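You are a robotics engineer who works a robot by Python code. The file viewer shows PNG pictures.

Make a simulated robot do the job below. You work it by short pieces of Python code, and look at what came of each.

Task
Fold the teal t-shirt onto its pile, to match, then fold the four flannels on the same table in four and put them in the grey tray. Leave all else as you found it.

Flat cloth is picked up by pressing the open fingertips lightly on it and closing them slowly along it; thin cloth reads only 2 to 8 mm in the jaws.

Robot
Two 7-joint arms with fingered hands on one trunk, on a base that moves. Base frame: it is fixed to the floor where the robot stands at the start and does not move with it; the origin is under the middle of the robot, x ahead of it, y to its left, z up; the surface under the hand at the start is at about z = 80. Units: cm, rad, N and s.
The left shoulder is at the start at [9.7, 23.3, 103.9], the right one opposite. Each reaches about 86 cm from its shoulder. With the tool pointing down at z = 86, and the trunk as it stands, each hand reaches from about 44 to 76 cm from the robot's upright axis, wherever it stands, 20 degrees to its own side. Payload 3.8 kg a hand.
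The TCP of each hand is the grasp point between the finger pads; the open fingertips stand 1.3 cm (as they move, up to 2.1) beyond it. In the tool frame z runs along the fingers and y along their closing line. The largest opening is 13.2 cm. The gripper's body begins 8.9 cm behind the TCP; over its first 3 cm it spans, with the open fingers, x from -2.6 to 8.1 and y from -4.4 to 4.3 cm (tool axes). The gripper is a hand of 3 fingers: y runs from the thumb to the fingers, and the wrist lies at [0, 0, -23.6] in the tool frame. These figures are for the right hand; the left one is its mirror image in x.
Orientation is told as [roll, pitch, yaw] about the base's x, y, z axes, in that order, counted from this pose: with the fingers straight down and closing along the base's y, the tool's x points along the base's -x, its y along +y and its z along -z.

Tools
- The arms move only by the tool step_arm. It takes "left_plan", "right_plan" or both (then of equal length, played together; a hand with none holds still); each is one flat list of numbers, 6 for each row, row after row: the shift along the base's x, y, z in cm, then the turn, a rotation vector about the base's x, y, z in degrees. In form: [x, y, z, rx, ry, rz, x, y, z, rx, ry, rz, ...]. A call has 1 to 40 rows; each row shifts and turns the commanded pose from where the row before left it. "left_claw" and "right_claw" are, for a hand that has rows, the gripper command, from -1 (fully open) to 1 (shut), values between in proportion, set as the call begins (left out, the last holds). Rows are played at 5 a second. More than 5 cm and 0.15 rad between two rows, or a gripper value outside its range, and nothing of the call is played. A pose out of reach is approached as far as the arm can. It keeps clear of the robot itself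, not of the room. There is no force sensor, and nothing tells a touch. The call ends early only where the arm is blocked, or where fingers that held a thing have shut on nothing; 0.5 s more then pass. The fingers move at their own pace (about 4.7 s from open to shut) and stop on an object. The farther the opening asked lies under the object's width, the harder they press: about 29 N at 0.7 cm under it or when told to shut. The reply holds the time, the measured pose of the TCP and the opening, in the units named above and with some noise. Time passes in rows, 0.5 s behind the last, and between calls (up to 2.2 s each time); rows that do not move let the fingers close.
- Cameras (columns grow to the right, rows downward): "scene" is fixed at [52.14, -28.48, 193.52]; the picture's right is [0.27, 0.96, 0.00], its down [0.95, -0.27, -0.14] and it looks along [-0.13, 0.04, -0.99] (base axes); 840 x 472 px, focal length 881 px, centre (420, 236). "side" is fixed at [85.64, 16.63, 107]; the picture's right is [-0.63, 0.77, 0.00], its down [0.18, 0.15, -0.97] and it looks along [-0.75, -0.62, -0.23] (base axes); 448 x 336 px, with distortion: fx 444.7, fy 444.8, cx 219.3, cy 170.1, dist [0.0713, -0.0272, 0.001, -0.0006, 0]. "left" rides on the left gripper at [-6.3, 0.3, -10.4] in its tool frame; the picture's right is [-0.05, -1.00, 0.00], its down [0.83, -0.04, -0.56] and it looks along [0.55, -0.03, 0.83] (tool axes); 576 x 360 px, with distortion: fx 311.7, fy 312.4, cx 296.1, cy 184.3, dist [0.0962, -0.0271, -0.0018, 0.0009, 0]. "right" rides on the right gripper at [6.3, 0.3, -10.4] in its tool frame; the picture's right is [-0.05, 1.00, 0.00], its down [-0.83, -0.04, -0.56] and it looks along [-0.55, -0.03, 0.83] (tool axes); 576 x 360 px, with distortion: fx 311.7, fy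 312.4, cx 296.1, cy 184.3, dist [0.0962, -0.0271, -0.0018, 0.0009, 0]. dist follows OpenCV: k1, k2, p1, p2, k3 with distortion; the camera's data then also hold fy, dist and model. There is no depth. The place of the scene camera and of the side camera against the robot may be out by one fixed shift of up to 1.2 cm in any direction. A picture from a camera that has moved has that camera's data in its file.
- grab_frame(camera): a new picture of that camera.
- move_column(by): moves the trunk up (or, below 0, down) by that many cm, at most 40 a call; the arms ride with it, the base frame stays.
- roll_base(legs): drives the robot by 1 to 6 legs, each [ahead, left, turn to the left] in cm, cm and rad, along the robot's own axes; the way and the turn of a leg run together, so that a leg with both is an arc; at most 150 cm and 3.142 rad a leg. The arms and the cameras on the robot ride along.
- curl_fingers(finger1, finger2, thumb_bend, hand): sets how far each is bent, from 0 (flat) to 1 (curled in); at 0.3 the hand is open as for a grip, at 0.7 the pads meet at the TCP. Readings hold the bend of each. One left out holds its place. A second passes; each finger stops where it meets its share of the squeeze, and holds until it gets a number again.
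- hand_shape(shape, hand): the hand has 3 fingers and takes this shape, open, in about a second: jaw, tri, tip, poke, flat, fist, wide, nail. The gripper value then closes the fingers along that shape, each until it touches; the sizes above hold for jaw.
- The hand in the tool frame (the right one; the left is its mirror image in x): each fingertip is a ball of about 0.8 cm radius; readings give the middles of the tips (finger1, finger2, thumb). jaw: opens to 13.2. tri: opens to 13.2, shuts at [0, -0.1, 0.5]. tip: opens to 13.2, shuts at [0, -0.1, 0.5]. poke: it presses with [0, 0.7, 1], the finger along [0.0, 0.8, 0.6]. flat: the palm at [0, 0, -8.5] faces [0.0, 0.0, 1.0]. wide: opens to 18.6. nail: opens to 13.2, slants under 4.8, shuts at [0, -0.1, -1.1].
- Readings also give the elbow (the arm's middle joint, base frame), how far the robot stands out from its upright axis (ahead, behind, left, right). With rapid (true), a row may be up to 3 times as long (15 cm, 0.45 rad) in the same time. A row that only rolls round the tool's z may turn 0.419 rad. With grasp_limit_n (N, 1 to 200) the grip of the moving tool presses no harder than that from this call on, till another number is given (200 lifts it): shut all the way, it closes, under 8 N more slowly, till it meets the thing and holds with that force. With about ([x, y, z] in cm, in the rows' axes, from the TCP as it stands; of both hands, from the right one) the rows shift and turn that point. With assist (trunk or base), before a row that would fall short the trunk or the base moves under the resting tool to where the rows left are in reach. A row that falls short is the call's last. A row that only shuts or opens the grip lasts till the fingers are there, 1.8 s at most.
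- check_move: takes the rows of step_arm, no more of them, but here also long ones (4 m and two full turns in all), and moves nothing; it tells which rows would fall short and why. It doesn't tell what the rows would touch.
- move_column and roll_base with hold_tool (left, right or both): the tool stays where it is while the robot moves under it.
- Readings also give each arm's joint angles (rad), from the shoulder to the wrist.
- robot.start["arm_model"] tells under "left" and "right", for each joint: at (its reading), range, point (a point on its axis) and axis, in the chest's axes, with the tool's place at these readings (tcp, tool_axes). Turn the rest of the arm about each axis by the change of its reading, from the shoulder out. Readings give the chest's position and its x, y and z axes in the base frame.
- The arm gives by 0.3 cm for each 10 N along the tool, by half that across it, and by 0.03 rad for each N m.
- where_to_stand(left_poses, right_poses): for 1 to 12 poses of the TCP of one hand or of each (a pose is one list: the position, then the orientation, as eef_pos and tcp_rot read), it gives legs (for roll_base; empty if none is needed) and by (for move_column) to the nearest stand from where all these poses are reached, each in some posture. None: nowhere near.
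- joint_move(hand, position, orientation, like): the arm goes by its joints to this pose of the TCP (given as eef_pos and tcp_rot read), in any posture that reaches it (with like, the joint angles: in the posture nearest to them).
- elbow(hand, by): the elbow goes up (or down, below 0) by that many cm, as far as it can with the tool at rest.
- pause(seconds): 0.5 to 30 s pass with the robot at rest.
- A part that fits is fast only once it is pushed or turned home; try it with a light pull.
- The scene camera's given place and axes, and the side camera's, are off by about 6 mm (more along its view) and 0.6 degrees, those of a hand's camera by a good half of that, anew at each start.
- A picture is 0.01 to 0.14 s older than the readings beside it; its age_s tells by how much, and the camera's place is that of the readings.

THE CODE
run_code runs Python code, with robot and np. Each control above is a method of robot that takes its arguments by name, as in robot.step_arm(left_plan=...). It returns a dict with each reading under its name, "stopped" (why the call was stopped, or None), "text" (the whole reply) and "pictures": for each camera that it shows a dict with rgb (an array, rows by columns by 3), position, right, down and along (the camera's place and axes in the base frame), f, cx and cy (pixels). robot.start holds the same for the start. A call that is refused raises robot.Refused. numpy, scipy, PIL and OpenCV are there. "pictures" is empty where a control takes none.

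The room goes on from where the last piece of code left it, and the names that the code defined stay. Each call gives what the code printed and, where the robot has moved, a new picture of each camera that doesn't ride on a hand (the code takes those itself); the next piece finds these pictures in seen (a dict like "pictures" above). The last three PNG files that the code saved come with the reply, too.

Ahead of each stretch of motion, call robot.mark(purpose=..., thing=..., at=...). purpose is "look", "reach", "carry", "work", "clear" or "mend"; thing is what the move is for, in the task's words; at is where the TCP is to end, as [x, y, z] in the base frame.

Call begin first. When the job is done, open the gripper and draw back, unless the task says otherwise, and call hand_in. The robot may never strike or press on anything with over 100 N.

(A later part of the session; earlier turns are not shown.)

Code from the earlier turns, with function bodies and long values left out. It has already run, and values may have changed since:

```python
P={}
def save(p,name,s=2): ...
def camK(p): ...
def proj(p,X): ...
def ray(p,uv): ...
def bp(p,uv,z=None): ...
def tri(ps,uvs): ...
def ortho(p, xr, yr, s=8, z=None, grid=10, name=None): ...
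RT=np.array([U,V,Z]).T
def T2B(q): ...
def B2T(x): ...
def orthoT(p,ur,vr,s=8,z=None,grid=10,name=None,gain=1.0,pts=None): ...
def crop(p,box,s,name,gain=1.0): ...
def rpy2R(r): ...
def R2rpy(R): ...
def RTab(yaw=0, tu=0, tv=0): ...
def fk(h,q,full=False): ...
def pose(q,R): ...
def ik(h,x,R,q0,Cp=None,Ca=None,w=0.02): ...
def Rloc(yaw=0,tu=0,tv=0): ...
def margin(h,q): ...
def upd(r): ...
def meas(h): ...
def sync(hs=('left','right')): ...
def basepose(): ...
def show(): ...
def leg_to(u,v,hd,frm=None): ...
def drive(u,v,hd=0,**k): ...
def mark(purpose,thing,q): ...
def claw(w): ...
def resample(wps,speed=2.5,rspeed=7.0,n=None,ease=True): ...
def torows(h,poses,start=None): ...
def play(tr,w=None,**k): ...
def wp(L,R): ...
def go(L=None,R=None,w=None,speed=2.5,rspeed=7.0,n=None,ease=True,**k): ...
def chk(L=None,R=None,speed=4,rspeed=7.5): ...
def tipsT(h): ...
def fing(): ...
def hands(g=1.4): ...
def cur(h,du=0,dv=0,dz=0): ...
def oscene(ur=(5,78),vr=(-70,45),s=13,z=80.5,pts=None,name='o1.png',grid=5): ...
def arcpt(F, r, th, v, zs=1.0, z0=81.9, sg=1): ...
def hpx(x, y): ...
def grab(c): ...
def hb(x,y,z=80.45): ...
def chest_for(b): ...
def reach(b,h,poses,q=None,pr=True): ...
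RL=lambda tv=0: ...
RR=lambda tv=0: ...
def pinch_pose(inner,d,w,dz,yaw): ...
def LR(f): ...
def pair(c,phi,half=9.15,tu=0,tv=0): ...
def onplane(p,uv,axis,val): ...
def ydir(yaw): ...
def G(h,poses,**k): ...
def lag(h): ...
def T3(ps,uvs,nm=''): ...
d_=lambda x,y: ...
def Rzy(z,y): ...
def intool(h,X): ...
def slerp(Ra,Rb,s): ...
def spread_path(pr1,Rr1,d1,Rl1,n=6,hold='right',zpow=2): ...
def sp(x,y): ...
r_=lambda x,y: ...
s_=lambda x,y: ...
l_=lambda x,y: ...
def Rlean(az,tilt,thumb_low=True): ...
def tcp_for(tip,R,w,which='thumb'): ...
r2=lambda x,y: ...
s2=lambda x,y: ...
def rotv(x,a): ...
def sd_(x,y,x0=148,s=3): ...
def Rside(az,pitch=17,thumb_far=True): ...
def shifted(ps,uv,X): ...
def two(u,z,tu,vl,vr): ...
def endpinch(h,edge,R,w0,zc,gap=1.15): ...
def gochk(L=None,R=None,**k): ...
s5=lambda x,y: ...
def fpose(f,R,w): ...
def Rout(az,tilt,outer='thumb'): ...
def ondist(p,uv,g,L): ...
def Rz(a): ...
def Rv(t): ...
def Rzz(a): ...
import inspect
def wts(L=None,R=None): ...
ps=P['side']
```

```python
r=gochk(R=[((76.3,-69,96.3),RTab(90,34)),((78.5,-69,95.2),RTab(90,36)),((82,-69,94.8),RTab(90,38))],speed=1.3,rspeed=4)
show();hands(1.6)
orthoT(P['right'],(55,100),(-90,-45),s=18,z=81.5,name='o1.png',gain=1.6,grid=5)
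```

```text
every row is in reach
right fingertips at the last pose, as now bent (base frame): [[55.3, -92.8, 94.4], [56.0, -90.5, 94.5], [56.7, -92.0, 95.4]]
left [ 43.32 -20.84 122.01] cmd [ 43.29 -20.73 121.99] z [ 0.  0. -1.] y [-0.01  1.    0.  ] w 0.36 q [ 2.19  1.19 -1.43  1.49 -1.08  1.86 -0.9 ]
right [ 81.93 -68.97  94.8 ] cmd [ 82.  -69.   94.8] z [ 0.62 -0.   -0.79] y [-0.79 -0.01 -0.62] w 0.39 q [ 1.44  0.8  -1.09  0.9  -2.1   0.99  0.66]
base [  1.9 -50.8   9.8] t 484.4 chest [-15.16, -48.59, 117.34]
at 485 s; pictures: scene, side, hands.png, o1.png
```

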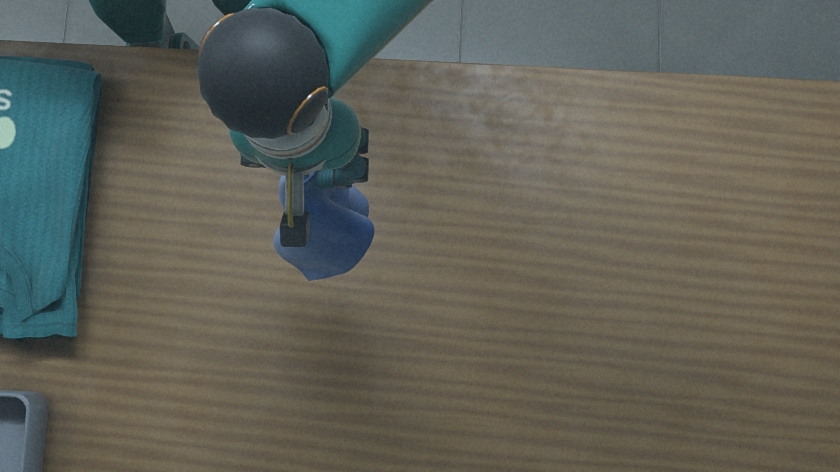

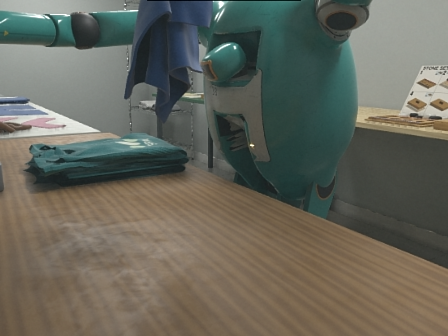

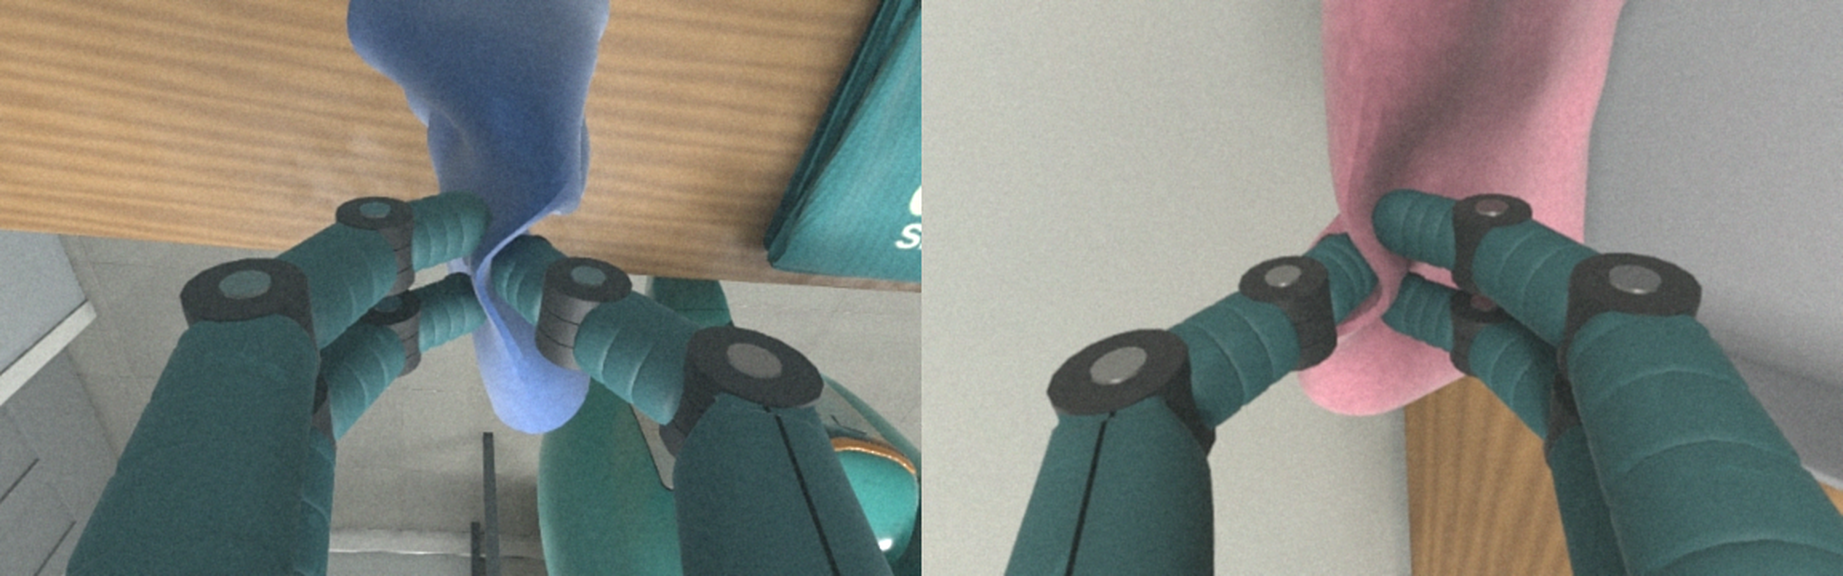

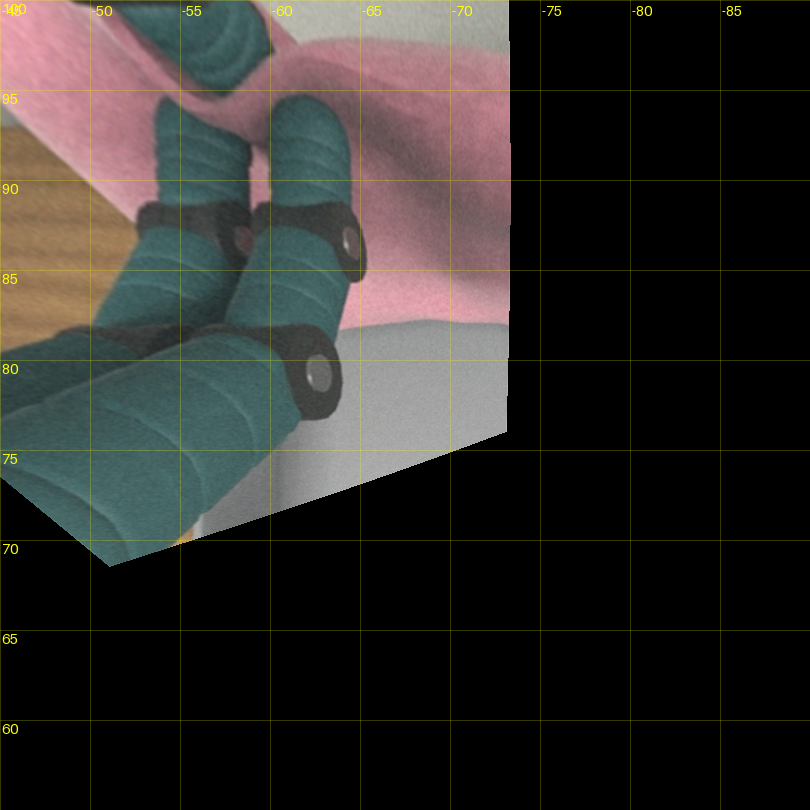

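```python
r=gochk(R=[((83.6,-69,94.3),RTab(90,38)),((82.8,-69,92.4),RTab(90,39)),((78.5,-69,89.3),RTab(90,39)),((73.8,-69,86.3),RTab(90,36))],speed=1.2,rspeed=4)
show();hands(1.6)
orthoT(P['right'],(55,100),(-90,-45),s=18,z=82,name='o1.png',gain=1.6,grid=5)
```

```text
every row is in reach
right fingertips at the last pose, as now bent (base frame): [[47.5, -90.2, 85.9], [48.2, -87.9, 86.0], [49.0, -89.4, 86.9]]
left [ 43.31 -20.86 122.02] cmd [ 43.29 -20.73 121.99] z [ 0.  0. -1.] y [-0.01  1.    0.  ] w 0.36 q [ 2.19  1.19 -1.43  1.49 -1.08  1.86 -0.9 ]
right [ 73.75 -69.    86.37] cmd [ 73.8 -69.   86.3] z [ 0.59  0.   -0.81] y [-0.81 -0.   -0.59] w 0.39 q [ 1.25  0.95 -1.16  1.34 -2.26  0.99  1.  ]
base [  1.9 -50.8   9.8] t 488.3 chest [-15.17, -48.6, 117.34]
at 488 s; pictures: scene, side, hands.png, o1.png
```

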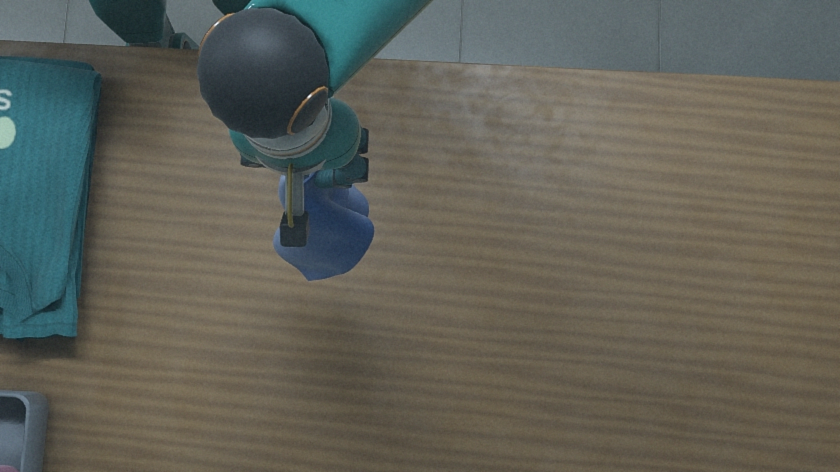

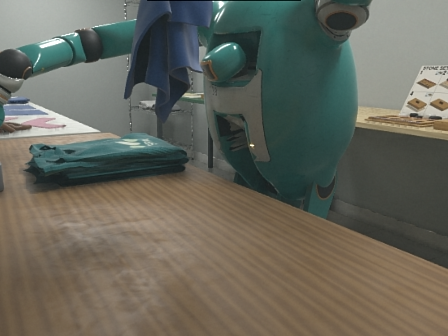

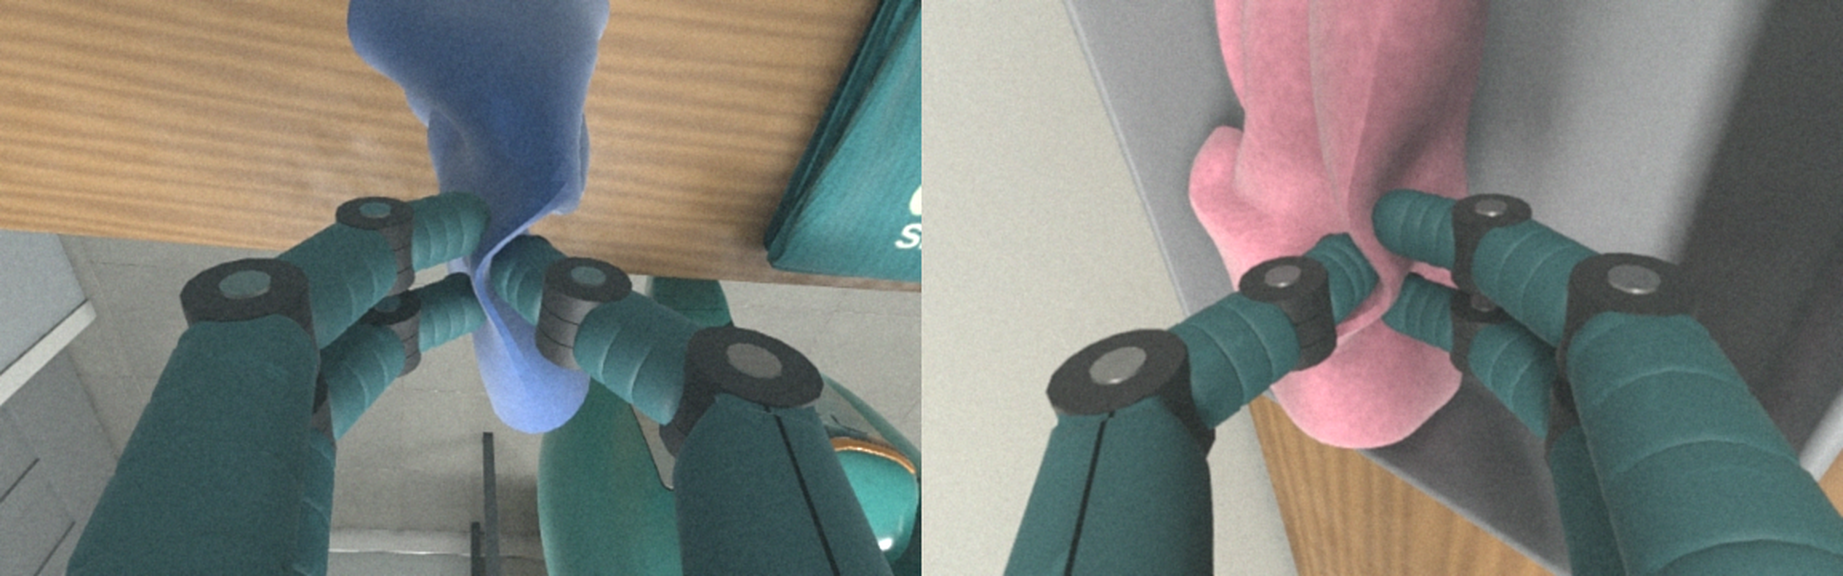

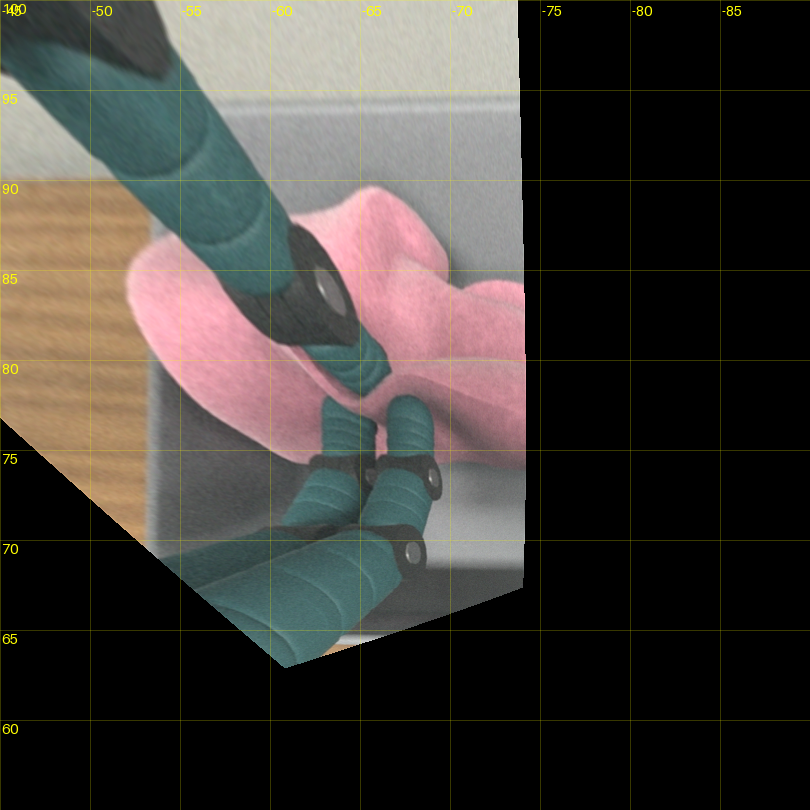

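```python
ims=[grab('right')['rgb'].astype(float) for i in range(6)]
av=np.mean(ims,0)
crop(av,(130,0,400,300),4,'c.png',1.45)
```

```text
at 488 s; pictures: c.png
```

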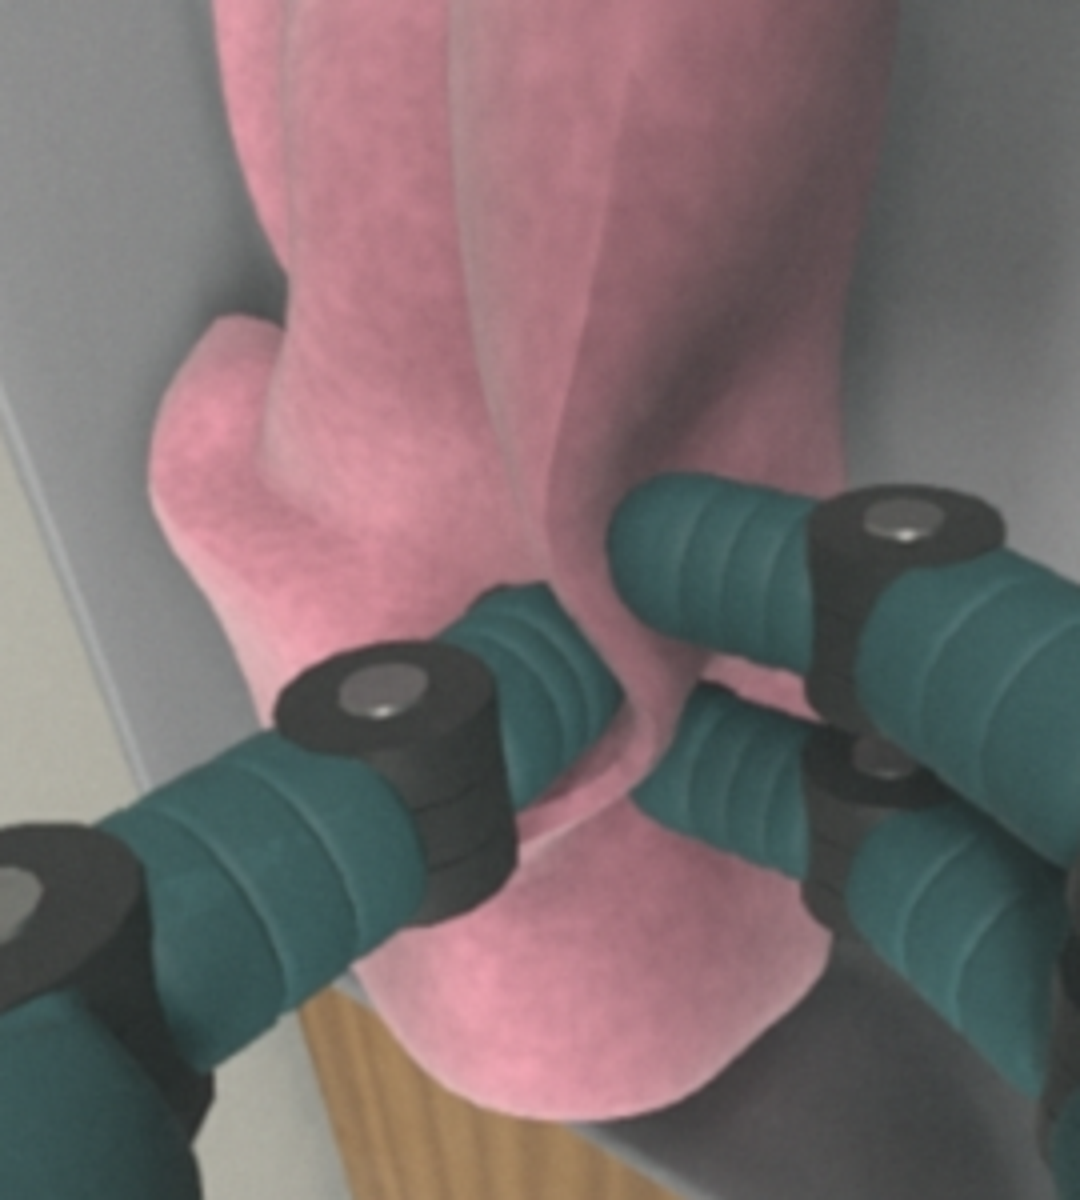

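```python
def avg(c,n=5):
    return np.mean([grab(c)['rgb'].astype(float) for i in range(n)],0)
r=gochk(R=[((70.7,-69,87.6),RTab(90,36))],speed=0.9,rspeed=4)
show()
crop(avg('right'),(100,0,420,300),3.6,'c.png',1.45)
orthoT(P['right'],(55,100),(-90,-45),s=18,z=82,name='o1.png',gain=1.6,grid=5)
```

```text
every row is in reach
right fingertips at the last pose, as now bent (base frame): [[44.6, -89.2, 87.2], [45.3, -86.9, 87.3], [46.0, -88.4, 88.2]]
left [ 43.31 -20.84 122.01] cmd [ 43.29 -20.73 121.99] z [ 0.  0. -1.] y [-0.01  1.    0.  ] w 0.36 q [ 2.19  1.19 -1.43  1.49 -1.08  1.86 -0.9 ]
right [ 70.66 -68.92  87.61] cmd [ 70.7 -69.   87.6] z [ 0.59  0.   -0.81] y [-0.81 -0.   -0.59] w 0.39 q [ 1.23  1.03 -1.15  1.52 -2.29  1.06  1.1 ]
base [  1.9 -50.8   9.8] t 489.9 chest [-15.17, -48.6, 117.34]
at 490 s; pictures: scene, side, c.png, o1.png
```

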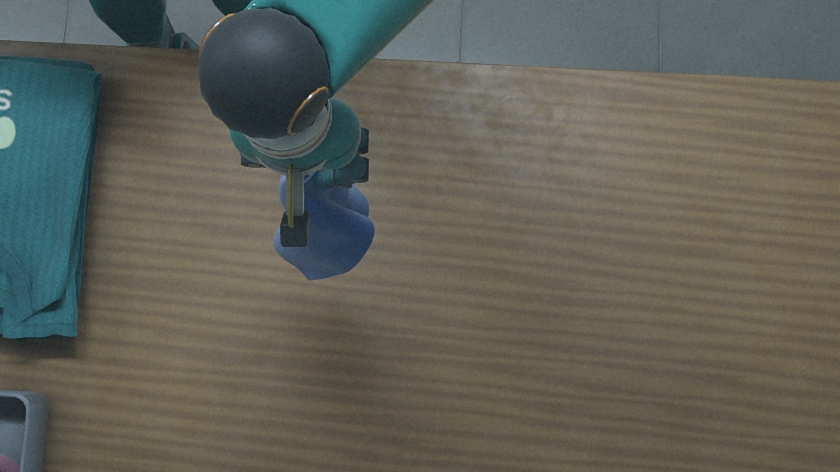

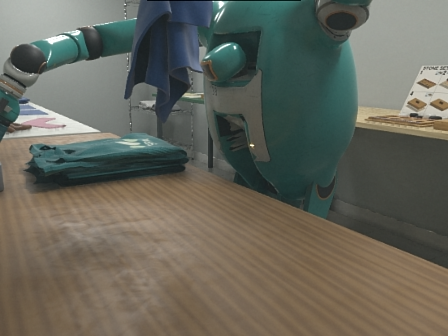

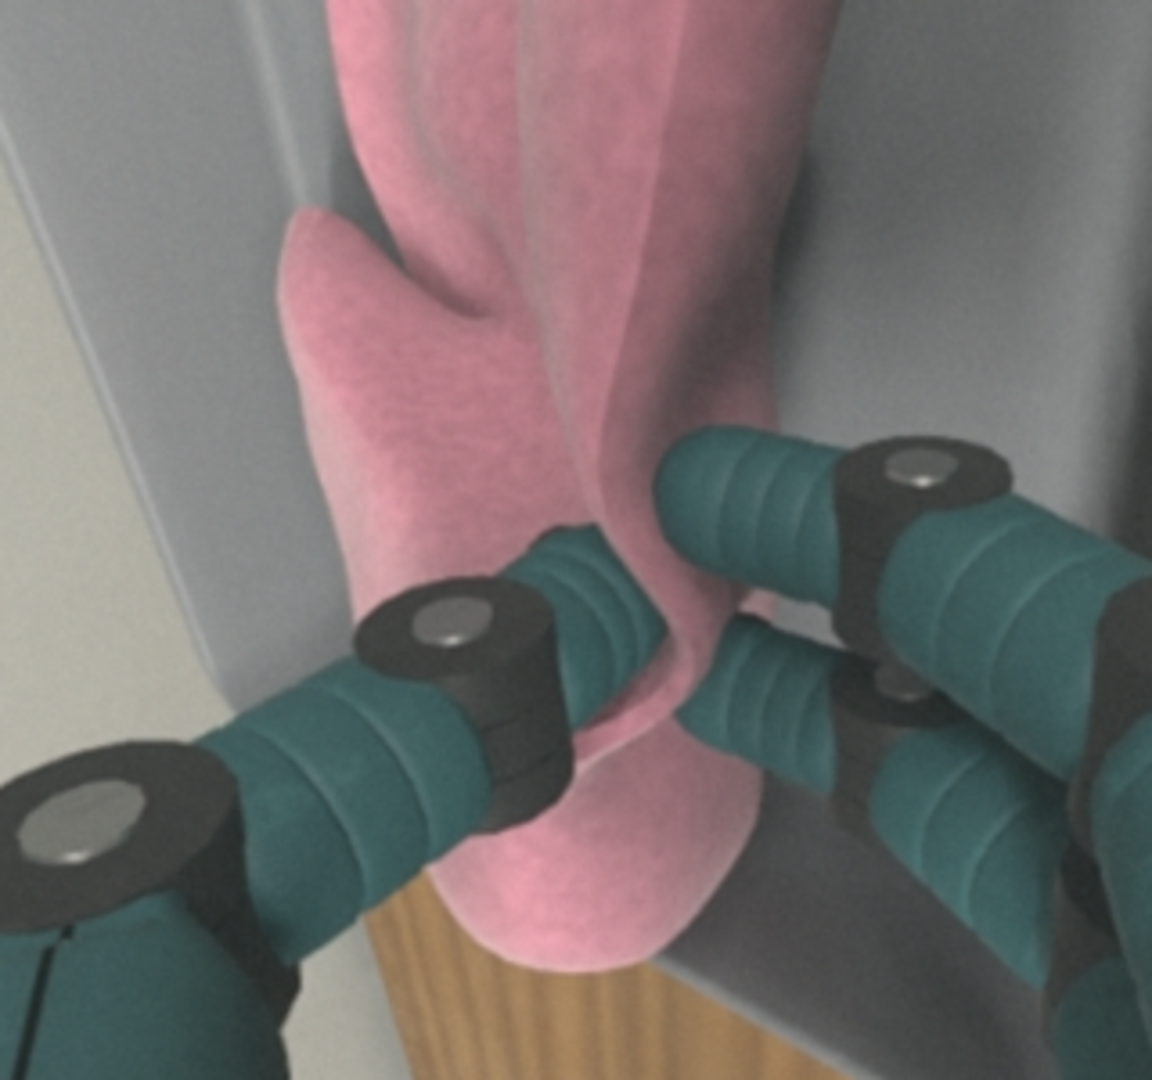

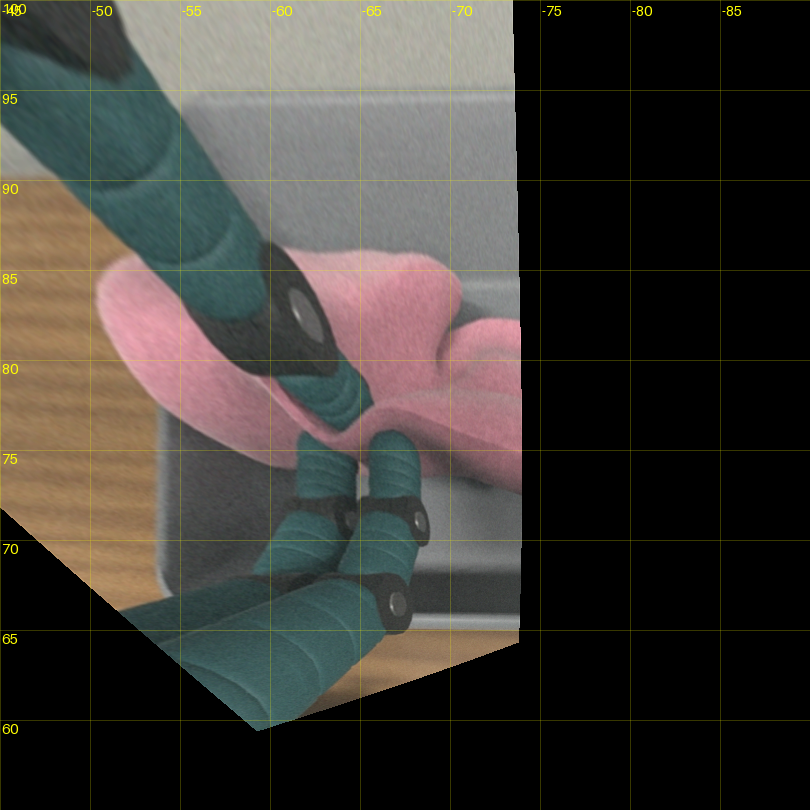

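```python
mark('clear','pink flannel',[68,-72,100])
Rt=RTab(90,36);yd=B2T(Rt[:,1]);zd=B2T(Rt[:,2])
p=cur('right')-yd*1.0
r=go(R=[(p,None)],w=3.0,n=6,ease=False)
crop(avg('right',3),(100,0,420,300),2.5,'c.png',1.45)
r=gochk(R=[(p-zd*4+[0.5,0,1],None),((70,-73,101),RTab(90,18))],speed=1.8,rspeed=4)
show();hands(1.5)
orthoT(P['right'],(55,100),(-90,-45),s=18,z=82,name='o1.png',gain=1.5,grid=5)
```

```text
every row is in reach
right fingertips at the last pose, as now bent (base frame): [[40.6, -92.0, 99.8], [41.3, -89.7, 99.8], [45.2, -92.3, 101.4]]
left [ 43.3  -20.85 122.01] cmd [ 43.29 -20.73 121.99] z [ 0.  0. -1.] y [-0.01  1.    0.  ] w 0.36 q [ 2.19  1.19 -1.43  1.49 -1.08  1.86 -0.9 ]
right [ 69.9  -72.9  101.01] cmd [ 70. -73. 101.] z [ 0.31  0.01 -0.95] y [-0.95  0.   -0.31] w 3.18 q [ 1.49  1.08 -1.03  1.27 -1.78  1.46  0.68]
base [  1.9 -50.8   9.8] t 494.3 chest [-15.17, -48.6, 117.34]
at 494 s; pictures: scene, side, c.png, hands.png, o1.png
```

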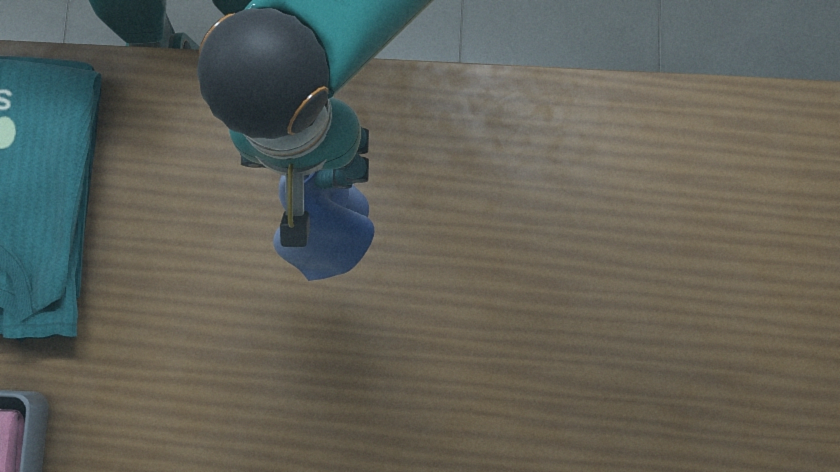

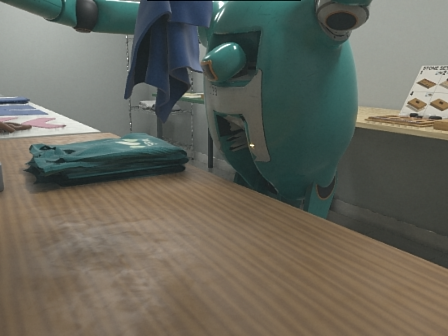

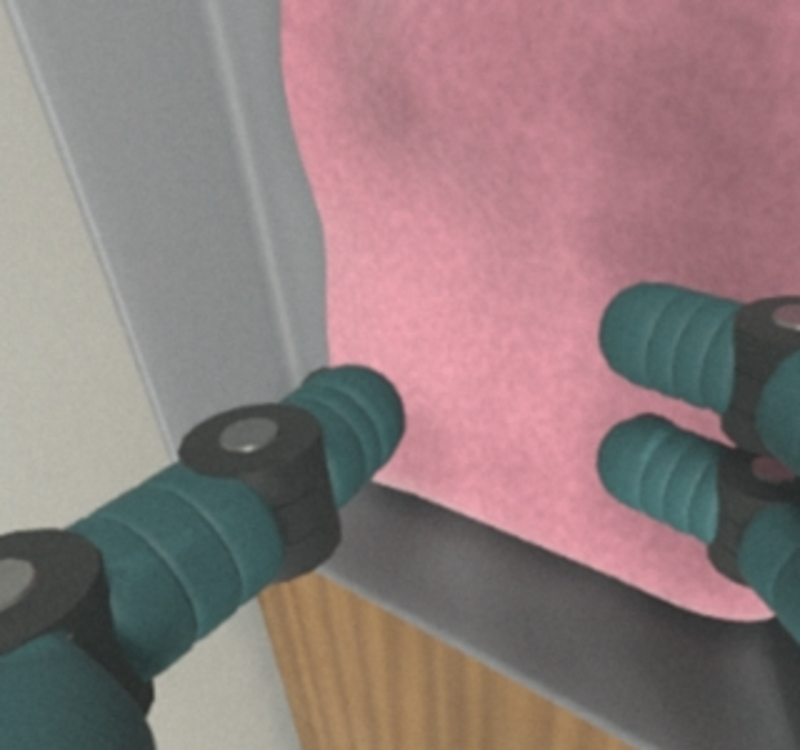

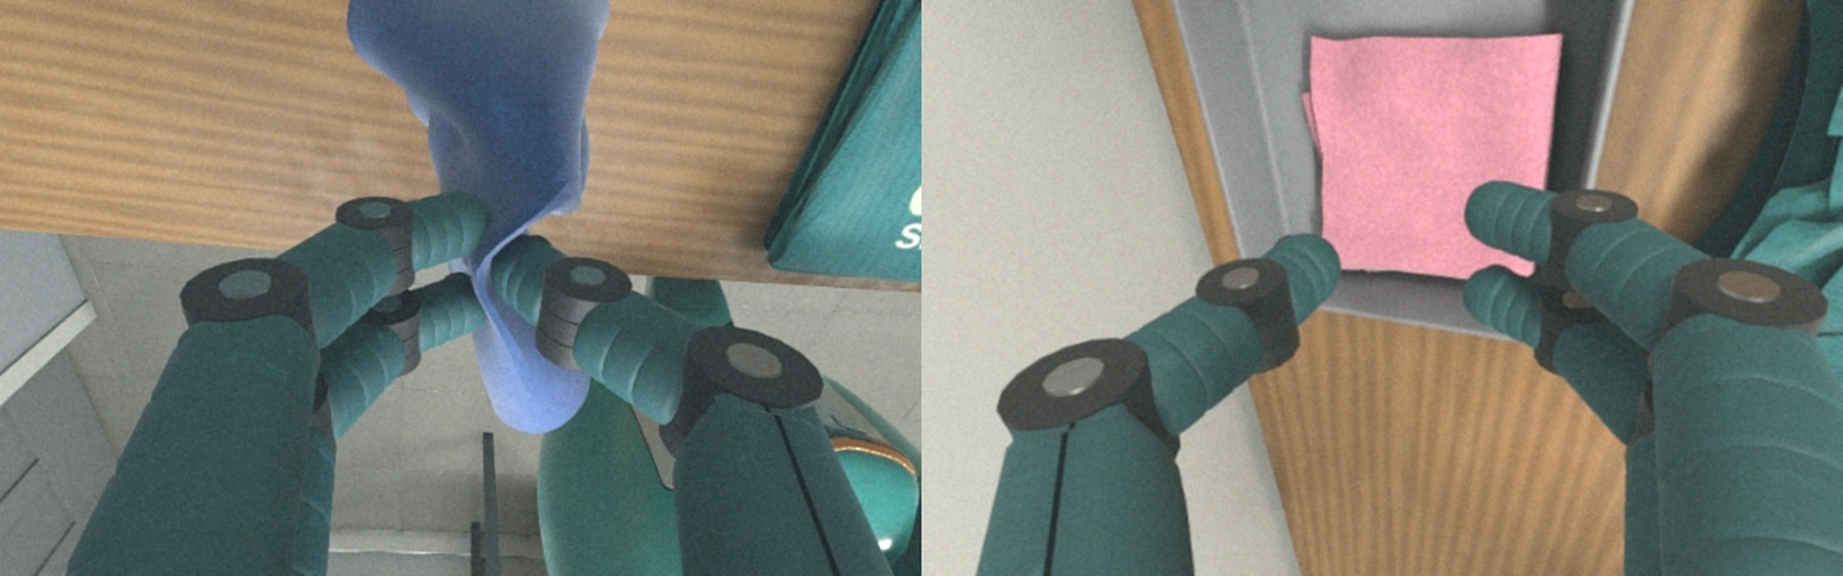

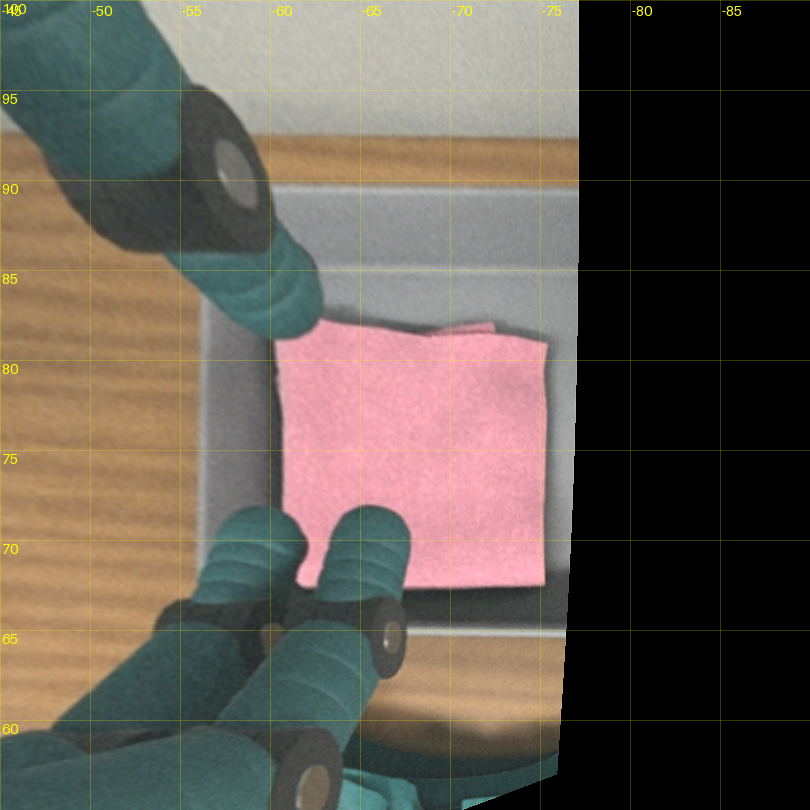

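```python
def desc(R):
    M=RT.T@R;return 'x%s y%s z%s'%(M[:,0].round(2),M[:,1].round(2),M[:,2].round(2))
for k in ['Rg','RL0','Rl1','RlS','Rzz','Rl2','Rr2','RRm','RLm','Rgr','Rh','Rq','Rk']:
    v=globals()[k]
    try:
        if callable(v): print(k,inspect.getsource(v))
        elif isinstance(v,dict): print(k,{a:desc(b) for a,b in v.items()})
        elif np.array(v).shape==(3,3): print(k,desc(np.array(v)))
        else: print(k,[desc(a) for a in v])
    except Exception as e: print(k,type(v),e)
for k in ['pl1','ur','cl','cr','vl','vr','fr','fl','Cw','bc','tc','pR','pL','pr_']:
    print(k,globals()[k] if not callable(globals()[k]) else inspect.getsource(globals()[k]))
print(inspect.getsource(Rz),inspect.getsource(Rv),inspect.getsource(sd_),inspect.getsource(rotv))
crop(avg('side'),(100,0,240,140),7,'c.png',1.8)
crop(avg('scene'),(240,150,400,310),6,'c2.png',1.6)
```

```text
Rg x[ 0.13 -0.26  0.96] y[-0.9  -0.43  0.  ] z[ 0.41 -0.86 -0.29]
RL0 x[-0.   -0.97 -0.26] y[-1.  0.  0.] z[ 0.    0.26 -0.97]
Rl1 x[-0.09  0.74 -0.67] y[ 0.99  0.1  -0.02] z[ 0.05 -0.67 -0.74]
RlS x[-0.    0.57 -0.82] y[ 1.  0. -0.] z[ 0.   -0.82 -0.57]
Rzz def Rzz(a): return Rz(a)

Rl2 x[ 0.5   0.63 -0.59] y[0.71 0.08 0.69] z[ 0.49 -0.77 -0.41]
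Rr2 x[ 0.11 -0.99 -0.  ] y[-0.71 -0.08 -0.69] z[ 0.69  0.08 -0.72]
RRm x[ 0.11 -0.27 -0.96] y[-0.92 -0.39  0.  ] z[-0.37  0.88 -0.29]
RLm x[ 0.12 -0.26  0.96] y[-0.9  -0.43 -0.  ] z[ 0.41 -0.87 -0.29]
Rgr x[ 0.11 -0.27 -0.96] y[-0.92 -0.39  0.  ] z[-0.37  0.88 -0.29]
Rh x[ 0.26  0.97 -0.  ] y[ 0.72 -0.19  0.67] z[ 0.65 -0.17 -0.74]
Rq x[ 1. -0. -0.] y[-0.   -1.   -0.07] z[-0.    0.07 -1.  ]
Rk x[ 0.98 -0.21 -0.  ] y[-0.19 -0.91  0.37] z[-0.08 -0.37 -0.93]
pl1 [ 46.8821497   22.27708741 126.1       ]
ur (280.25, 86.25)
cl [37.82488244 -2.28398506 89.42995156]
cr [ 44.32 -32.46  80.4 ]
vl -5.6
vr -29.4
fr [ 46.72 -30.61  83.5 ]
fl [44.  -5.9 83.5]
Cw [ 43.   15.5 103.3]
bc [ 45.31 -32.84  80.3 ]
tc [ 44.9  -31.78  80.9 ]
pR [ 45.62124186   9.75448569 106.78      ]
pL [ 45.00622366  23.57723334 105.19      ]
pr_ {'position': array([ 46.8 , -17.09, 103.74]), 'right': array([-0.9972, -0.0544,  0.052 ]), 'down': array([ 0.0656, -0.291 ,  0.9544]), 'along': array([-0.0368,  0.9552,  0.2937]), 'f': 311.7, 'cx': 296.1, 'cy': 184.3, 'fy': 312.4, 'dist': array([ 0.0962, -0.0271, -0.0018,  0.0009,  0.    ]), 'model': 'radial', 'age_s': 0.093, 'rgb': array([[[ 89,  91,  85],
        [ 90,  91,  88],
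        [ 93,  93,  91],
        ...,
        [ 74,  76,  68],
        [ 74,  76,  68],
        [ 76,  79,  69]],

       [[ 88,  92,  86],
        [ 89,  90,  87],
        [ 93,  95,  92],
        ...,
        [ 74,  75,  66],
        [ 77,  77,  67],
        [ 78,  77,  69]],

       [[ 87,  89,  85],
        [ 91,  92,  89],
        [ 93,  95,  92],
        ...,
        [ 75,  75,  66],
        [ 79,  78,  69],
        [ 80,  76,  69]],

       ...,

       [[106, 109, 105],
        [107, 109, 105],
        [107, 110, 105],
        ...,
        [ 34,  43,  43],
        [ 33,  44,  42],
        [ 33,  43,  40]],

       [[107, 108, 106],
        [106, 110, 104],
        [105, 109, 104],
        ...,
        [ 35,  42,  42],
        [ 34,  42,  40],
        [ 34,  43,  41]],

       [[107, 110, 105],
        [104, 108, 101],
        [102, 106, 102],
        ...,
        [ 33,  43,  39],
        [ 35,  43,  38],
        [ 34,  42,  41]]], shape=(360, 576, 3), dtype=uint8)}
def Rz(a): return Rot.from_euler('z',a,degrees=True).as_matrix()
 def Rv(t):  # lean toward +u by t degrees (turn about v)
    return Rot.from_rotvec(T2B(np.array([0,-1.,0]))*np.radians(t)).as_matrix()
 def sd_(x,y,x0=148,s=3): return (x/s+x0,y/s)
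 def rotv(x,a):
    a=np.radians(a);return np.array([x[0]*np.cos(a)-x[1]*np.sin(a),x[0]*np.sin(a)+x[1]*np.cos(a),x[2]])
at 494 s; pictures: c.png, c2.png
```

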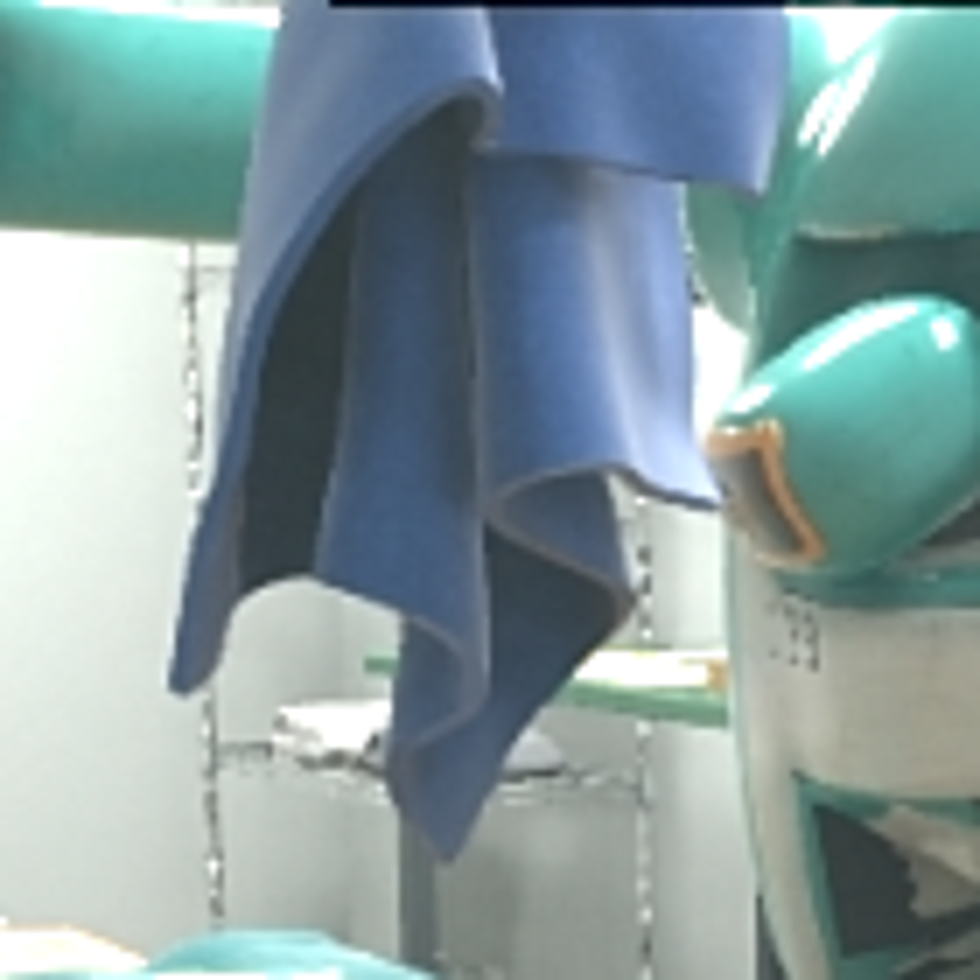

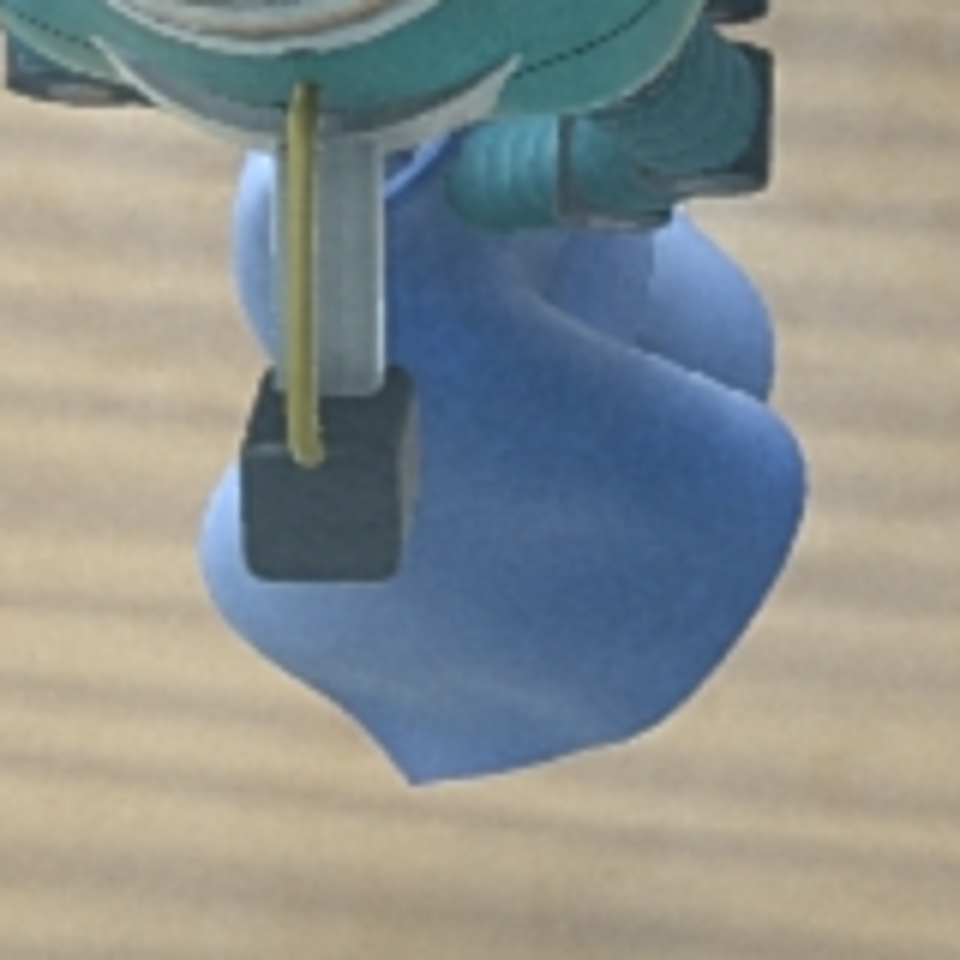

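```python
ps,pd=P['scene'],P['side']
A=T3([ps,pd],[(309.2,280.5),(126,98.9)],'A')
pl,Rl=meas('left')
print('rel',A-pl,np.linalg.norm(A-pl))
relA=A-pl
bn=(0,-25,0)
hold=np.array([44,bn[1]+17,128.])
for dyaw in (-20,-10):
    A2=hold+rotv(relA,dyaw);print('A2',A2)
    for pit in (-15,-25):
        Rr=Rside(90+dyaw,pit)
        print(dyaw,pit,desc(Rr))
        zt=B2T(Rr[:,2])
        seq=[((58,-52,104),RTab(90,10,30)),(A2-zt*6,Rr),(A2+zt*1.3,Rr)]
        reach(bn,'right',seq)
    reach(bn,'left',[(hold,Rz(dyaw)@Rl)])
```

```text
A [ 51.3 -23.  101.9] [0.12 0.12]
rel [  7.96454465  -2.14791138 -20.08424012] 21.712305172381548
A2 [ 50.74959487 -12.74241118 107.91575988]
-20 -15 x[ 0.09  0.24 -0.97] y[-0.94  0.34 -0.  ] z[0.33 0.91 0.26]
r [ 58 -52 104] err 0.00 marg 0.56 [ 1.31  1.15 -0.75  1.3  -1.3   1.45  0.46] elbow [ 26. -72. 117.]
r [ 49. -18. 106.] err 0.00 marg 0.71 [ 0.69  0.49 -0.57  1.81 -0.99  0.35  0.24] elbow [ 21. -60.  93.]
r [ 51. -12. 108.] err 0.00 marg 0.78 [ 0.86  0.38 -0.67  1.66 -1.02  0.26  0.27] elbow [ 25. -55.  95.]
-20 -25 x[ 0.14  0.4  -0.91] y[-0.94  0.34  0.  ] z[0.31 0.85 0.42]
r [ 58 -52 104] err 0.00 marg 0.56 [ 1.31  1.15 -0.75  1.3  -1.3   1.45  0.46] elbow [ 26. -72. 117.]
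r [ 49. -18. 105.] err 0.00 marg 0.73 [ 0.62  0.33 -0.51  1.66 -0.64  0.5  -0.24] elbow [ 18. -56.  90.]
r [ 51. -12. 108.] err 0.00 marg 0.63 [ 0.77  0.23 -0.56  1.55 -0.67  0.41 -0.23] elbow [ 22. -52.  92.]
l [ 44.  -8. 128.] err 0.00 marg 0.04 [ 2.3   1.05 -1.37  1.36 -1.01  1.97 -0.98] elbow [ 26.  12. 139.]
A2 [ 51.47056442 -11.49830845 107.91575988]
-10 -15 x[ 0.04  0.25 -0.97] y[-0.98  0.17  0.  ] z[0.17 0.95 0.26]
r [ 58 -52 104] err 0.00 marg 0.56 [ 1.31  1.15 -0.75  1.3  -1.3   1.45  0.46] elbow [ 26. -72. 117.]
r [ 50. -17. 106.] err 0.00 marg 0.87 [ 0.82  0.47 -0.58  1.58 -0.72  0.6   0.06] elbow [ 24. -59.  95.]
r [ 52. -10. 108.] err 0.00 marg 0.75 [ 0.95  0.34 -0.65  1.47 -0.76  0.51  0.07] elbow [ 27. -54.  97.]
-10 -25 x[ 0.07  0.42 -0.91] y[-0.98  0.17  0.  ] z[0.16 0.89 0.42]
r [ 58 -52 104] err 0.00 marg 0.56 [ 1.31  1.15 -0.75  1.3  -1.3   1.45  0.46] elbow [ 26. -72. 117.]
r [ 51. -17. 105.] err 0.00 marg 0.80 [ 0.8   0.4  -0.62  1.44 -0.37  0.7  -0.33] elbow [ 24. -57.  94.]
r [ 52. -10. 108.] err 0.00 marg 0.68 [ 0.92  0.28 -0.66  1.36 -0.39  0.6  -0.33] elbow [ 26. -52.  95.]
l [ 44.  -8. 128.] err 0.00 marg 0.05 [ 2.31  1.05 -1.4   1.36 -1.    1.96 -0.81] elbow [ 26.  12. 139.]
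at 494 s; pictures: none, as the robot has not moved
```

```python
mark('mend','blue flannel: take it back to the free table to refold',[46,6,125])
r=drive(0,-14,0);print(r['stopped']);show()
pl,Rl=meas('left')
b=basepose()
hold=np.array([45,b[1]+19,125.])
RH=RTab(-14)   # left yaw now is about -9; corner A was measured at yaw 0.6
print(desc(Rl),desc(RH))
A2=hold+rotv(relA,-14.5);print(A2)
Rr=Rside(76,-20)
def tcp_corner(X,R,t): return np.array(X)-B2T(R@np.array(t,float))
pre=tcp_corner(A2,Rr,[2.0,0,6.0]);print(pre)
L=[(0.5*(pl+hold),slerp(Rl,RH,.5)),(hold,RH)]
pr,R_=meas('right')
Rp=[((56,-27,105),slerp(R_,Rr,.55)),(pre,Rr)]
r=chk(L,Rp)
reach(b,'right',Rp)
```

```text
None
left [ 45.52   8.24 122.02] cmd [ 45.52   8.24 122.02] z [ 0.  0. -1.] y [0.15 0.99 0.  ] w 0.36 q [ 2.19  1.19 -1.43  1.49 -1.08  1.86 -0.9 ]
right [ 63.53 -47.4  101.  ] cmd [ 63.53 -47.4  101.  ] z [ 0.31 -0.05 -0.95] y [-0.94  0.16 -0.31] w 3.18 q [ 1.49  1.08 -1.03  1.27 -1.78  1.46  0.68]
base [ -0.2 -14.8   0.3] t 498.1 chest [-5.51, -13.71, 117.35]
x[-0.99  0.15  0.  ] y[0.15 0.99 0.  ] z[ 0.  0. -1.] x[-0.97  0.24  0.  ] y[0.24 0.97 0.  ] z[ 0.  0. -1.]
[5.21730610e+01 1.03412586e-01 1.04915760e+02]
[ 50.6435834   -6.03098718 104.74302426]
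every row is in reach
left fingertips at the last pose, as now bent (base frame): [[45.4, -10.4, 124.6], [43.3, -9.3, 124.6], [43.5, -11.2, 124.7]]
right fingertips at the last pose, as now bent (base frame): [[44.6, -19.9, 103.8], [44.2, -20.6, 106.0], [48.3, -22.9, 104.9]]
r [ 56 -27 105] err 0.00 marg 0.83 [ 1.01  1.09 -0.6   1.68 -1.21  0.87  0.72] elbow [ 24. -63. 110.]
r [ 51.  -6. 105.] err 0.00 marg 0.81 [ 0.76  0.41 -0.59  1.55 -0.58  0.56 -0.18] elbow [ 23. -47.  93.]
at 498 s; pictures: scene, side
```

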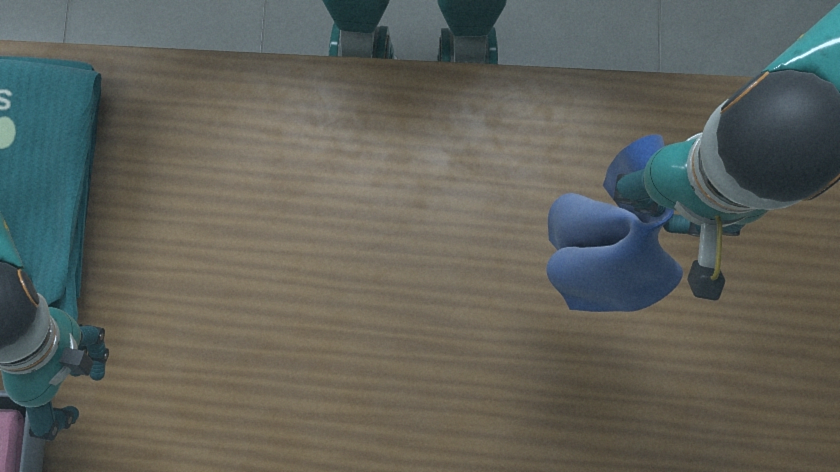

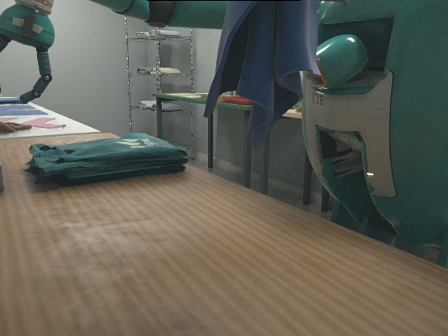

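```python
mark('reach','corner of the blue flannel',A2)
pre0=tcp_corner(A2,Rr,[2.0,0,8.0])
Rp=[((56,-27,105.5),slerp(R_,Rr,.55)),(pre0,Rr)]
r=gochk(L,Rp,w={'right':4.5},speed=3,rspeed=6)
show();print(B2T(np.array(r['right_elbow'])))
hands(1.5);crop(avg('side',3),(100,0,350,190),4.5,'c.png',1.8);crop(avg('scene',3),(380,130,700,370),4,'c2.png',1.5)
```

```text
every row is in reach
left fingertips at the last pose, as now bent (base frame): [[45.4, -10.4, 124.6], [43.3, -9.3, 124.6], [43.5, -11.2, 124.7]]
right fingertips at the last pose, as now bent (base frame): [[43.6, -21.5, 103.1], [43.1, -22.2, 105.3], [47.3, -24.5, 104.2]]
left [ 45.     4.31 124.99] cmd [ 45.     4.18 125.  ] z [ 0.  0. -1.] y [0.24 0.97 0.  ] w 0.36 q [ 2.29  1.09 -1.46  1.42 -1.02  1.88 -0.94]
right [ 50.19  -7.8  104.07] cmd [ 50.19  -7.85 104.06] z [0.23 0.91 0.35] y [-0.97  0.25 -0.  ] w 4.5 q [ 0.64  0.29 -0.38  1.57 -0.92  0.7   0.03]
base [ -0.3 -14.8   0.3] t 503.4 chest [-5.41, -13.62, 117.28]
[ 19.56754476 -44.35776586  90.        ]
at 504 s; pictures: scene, side, hands.png, c.png, c2.png
```

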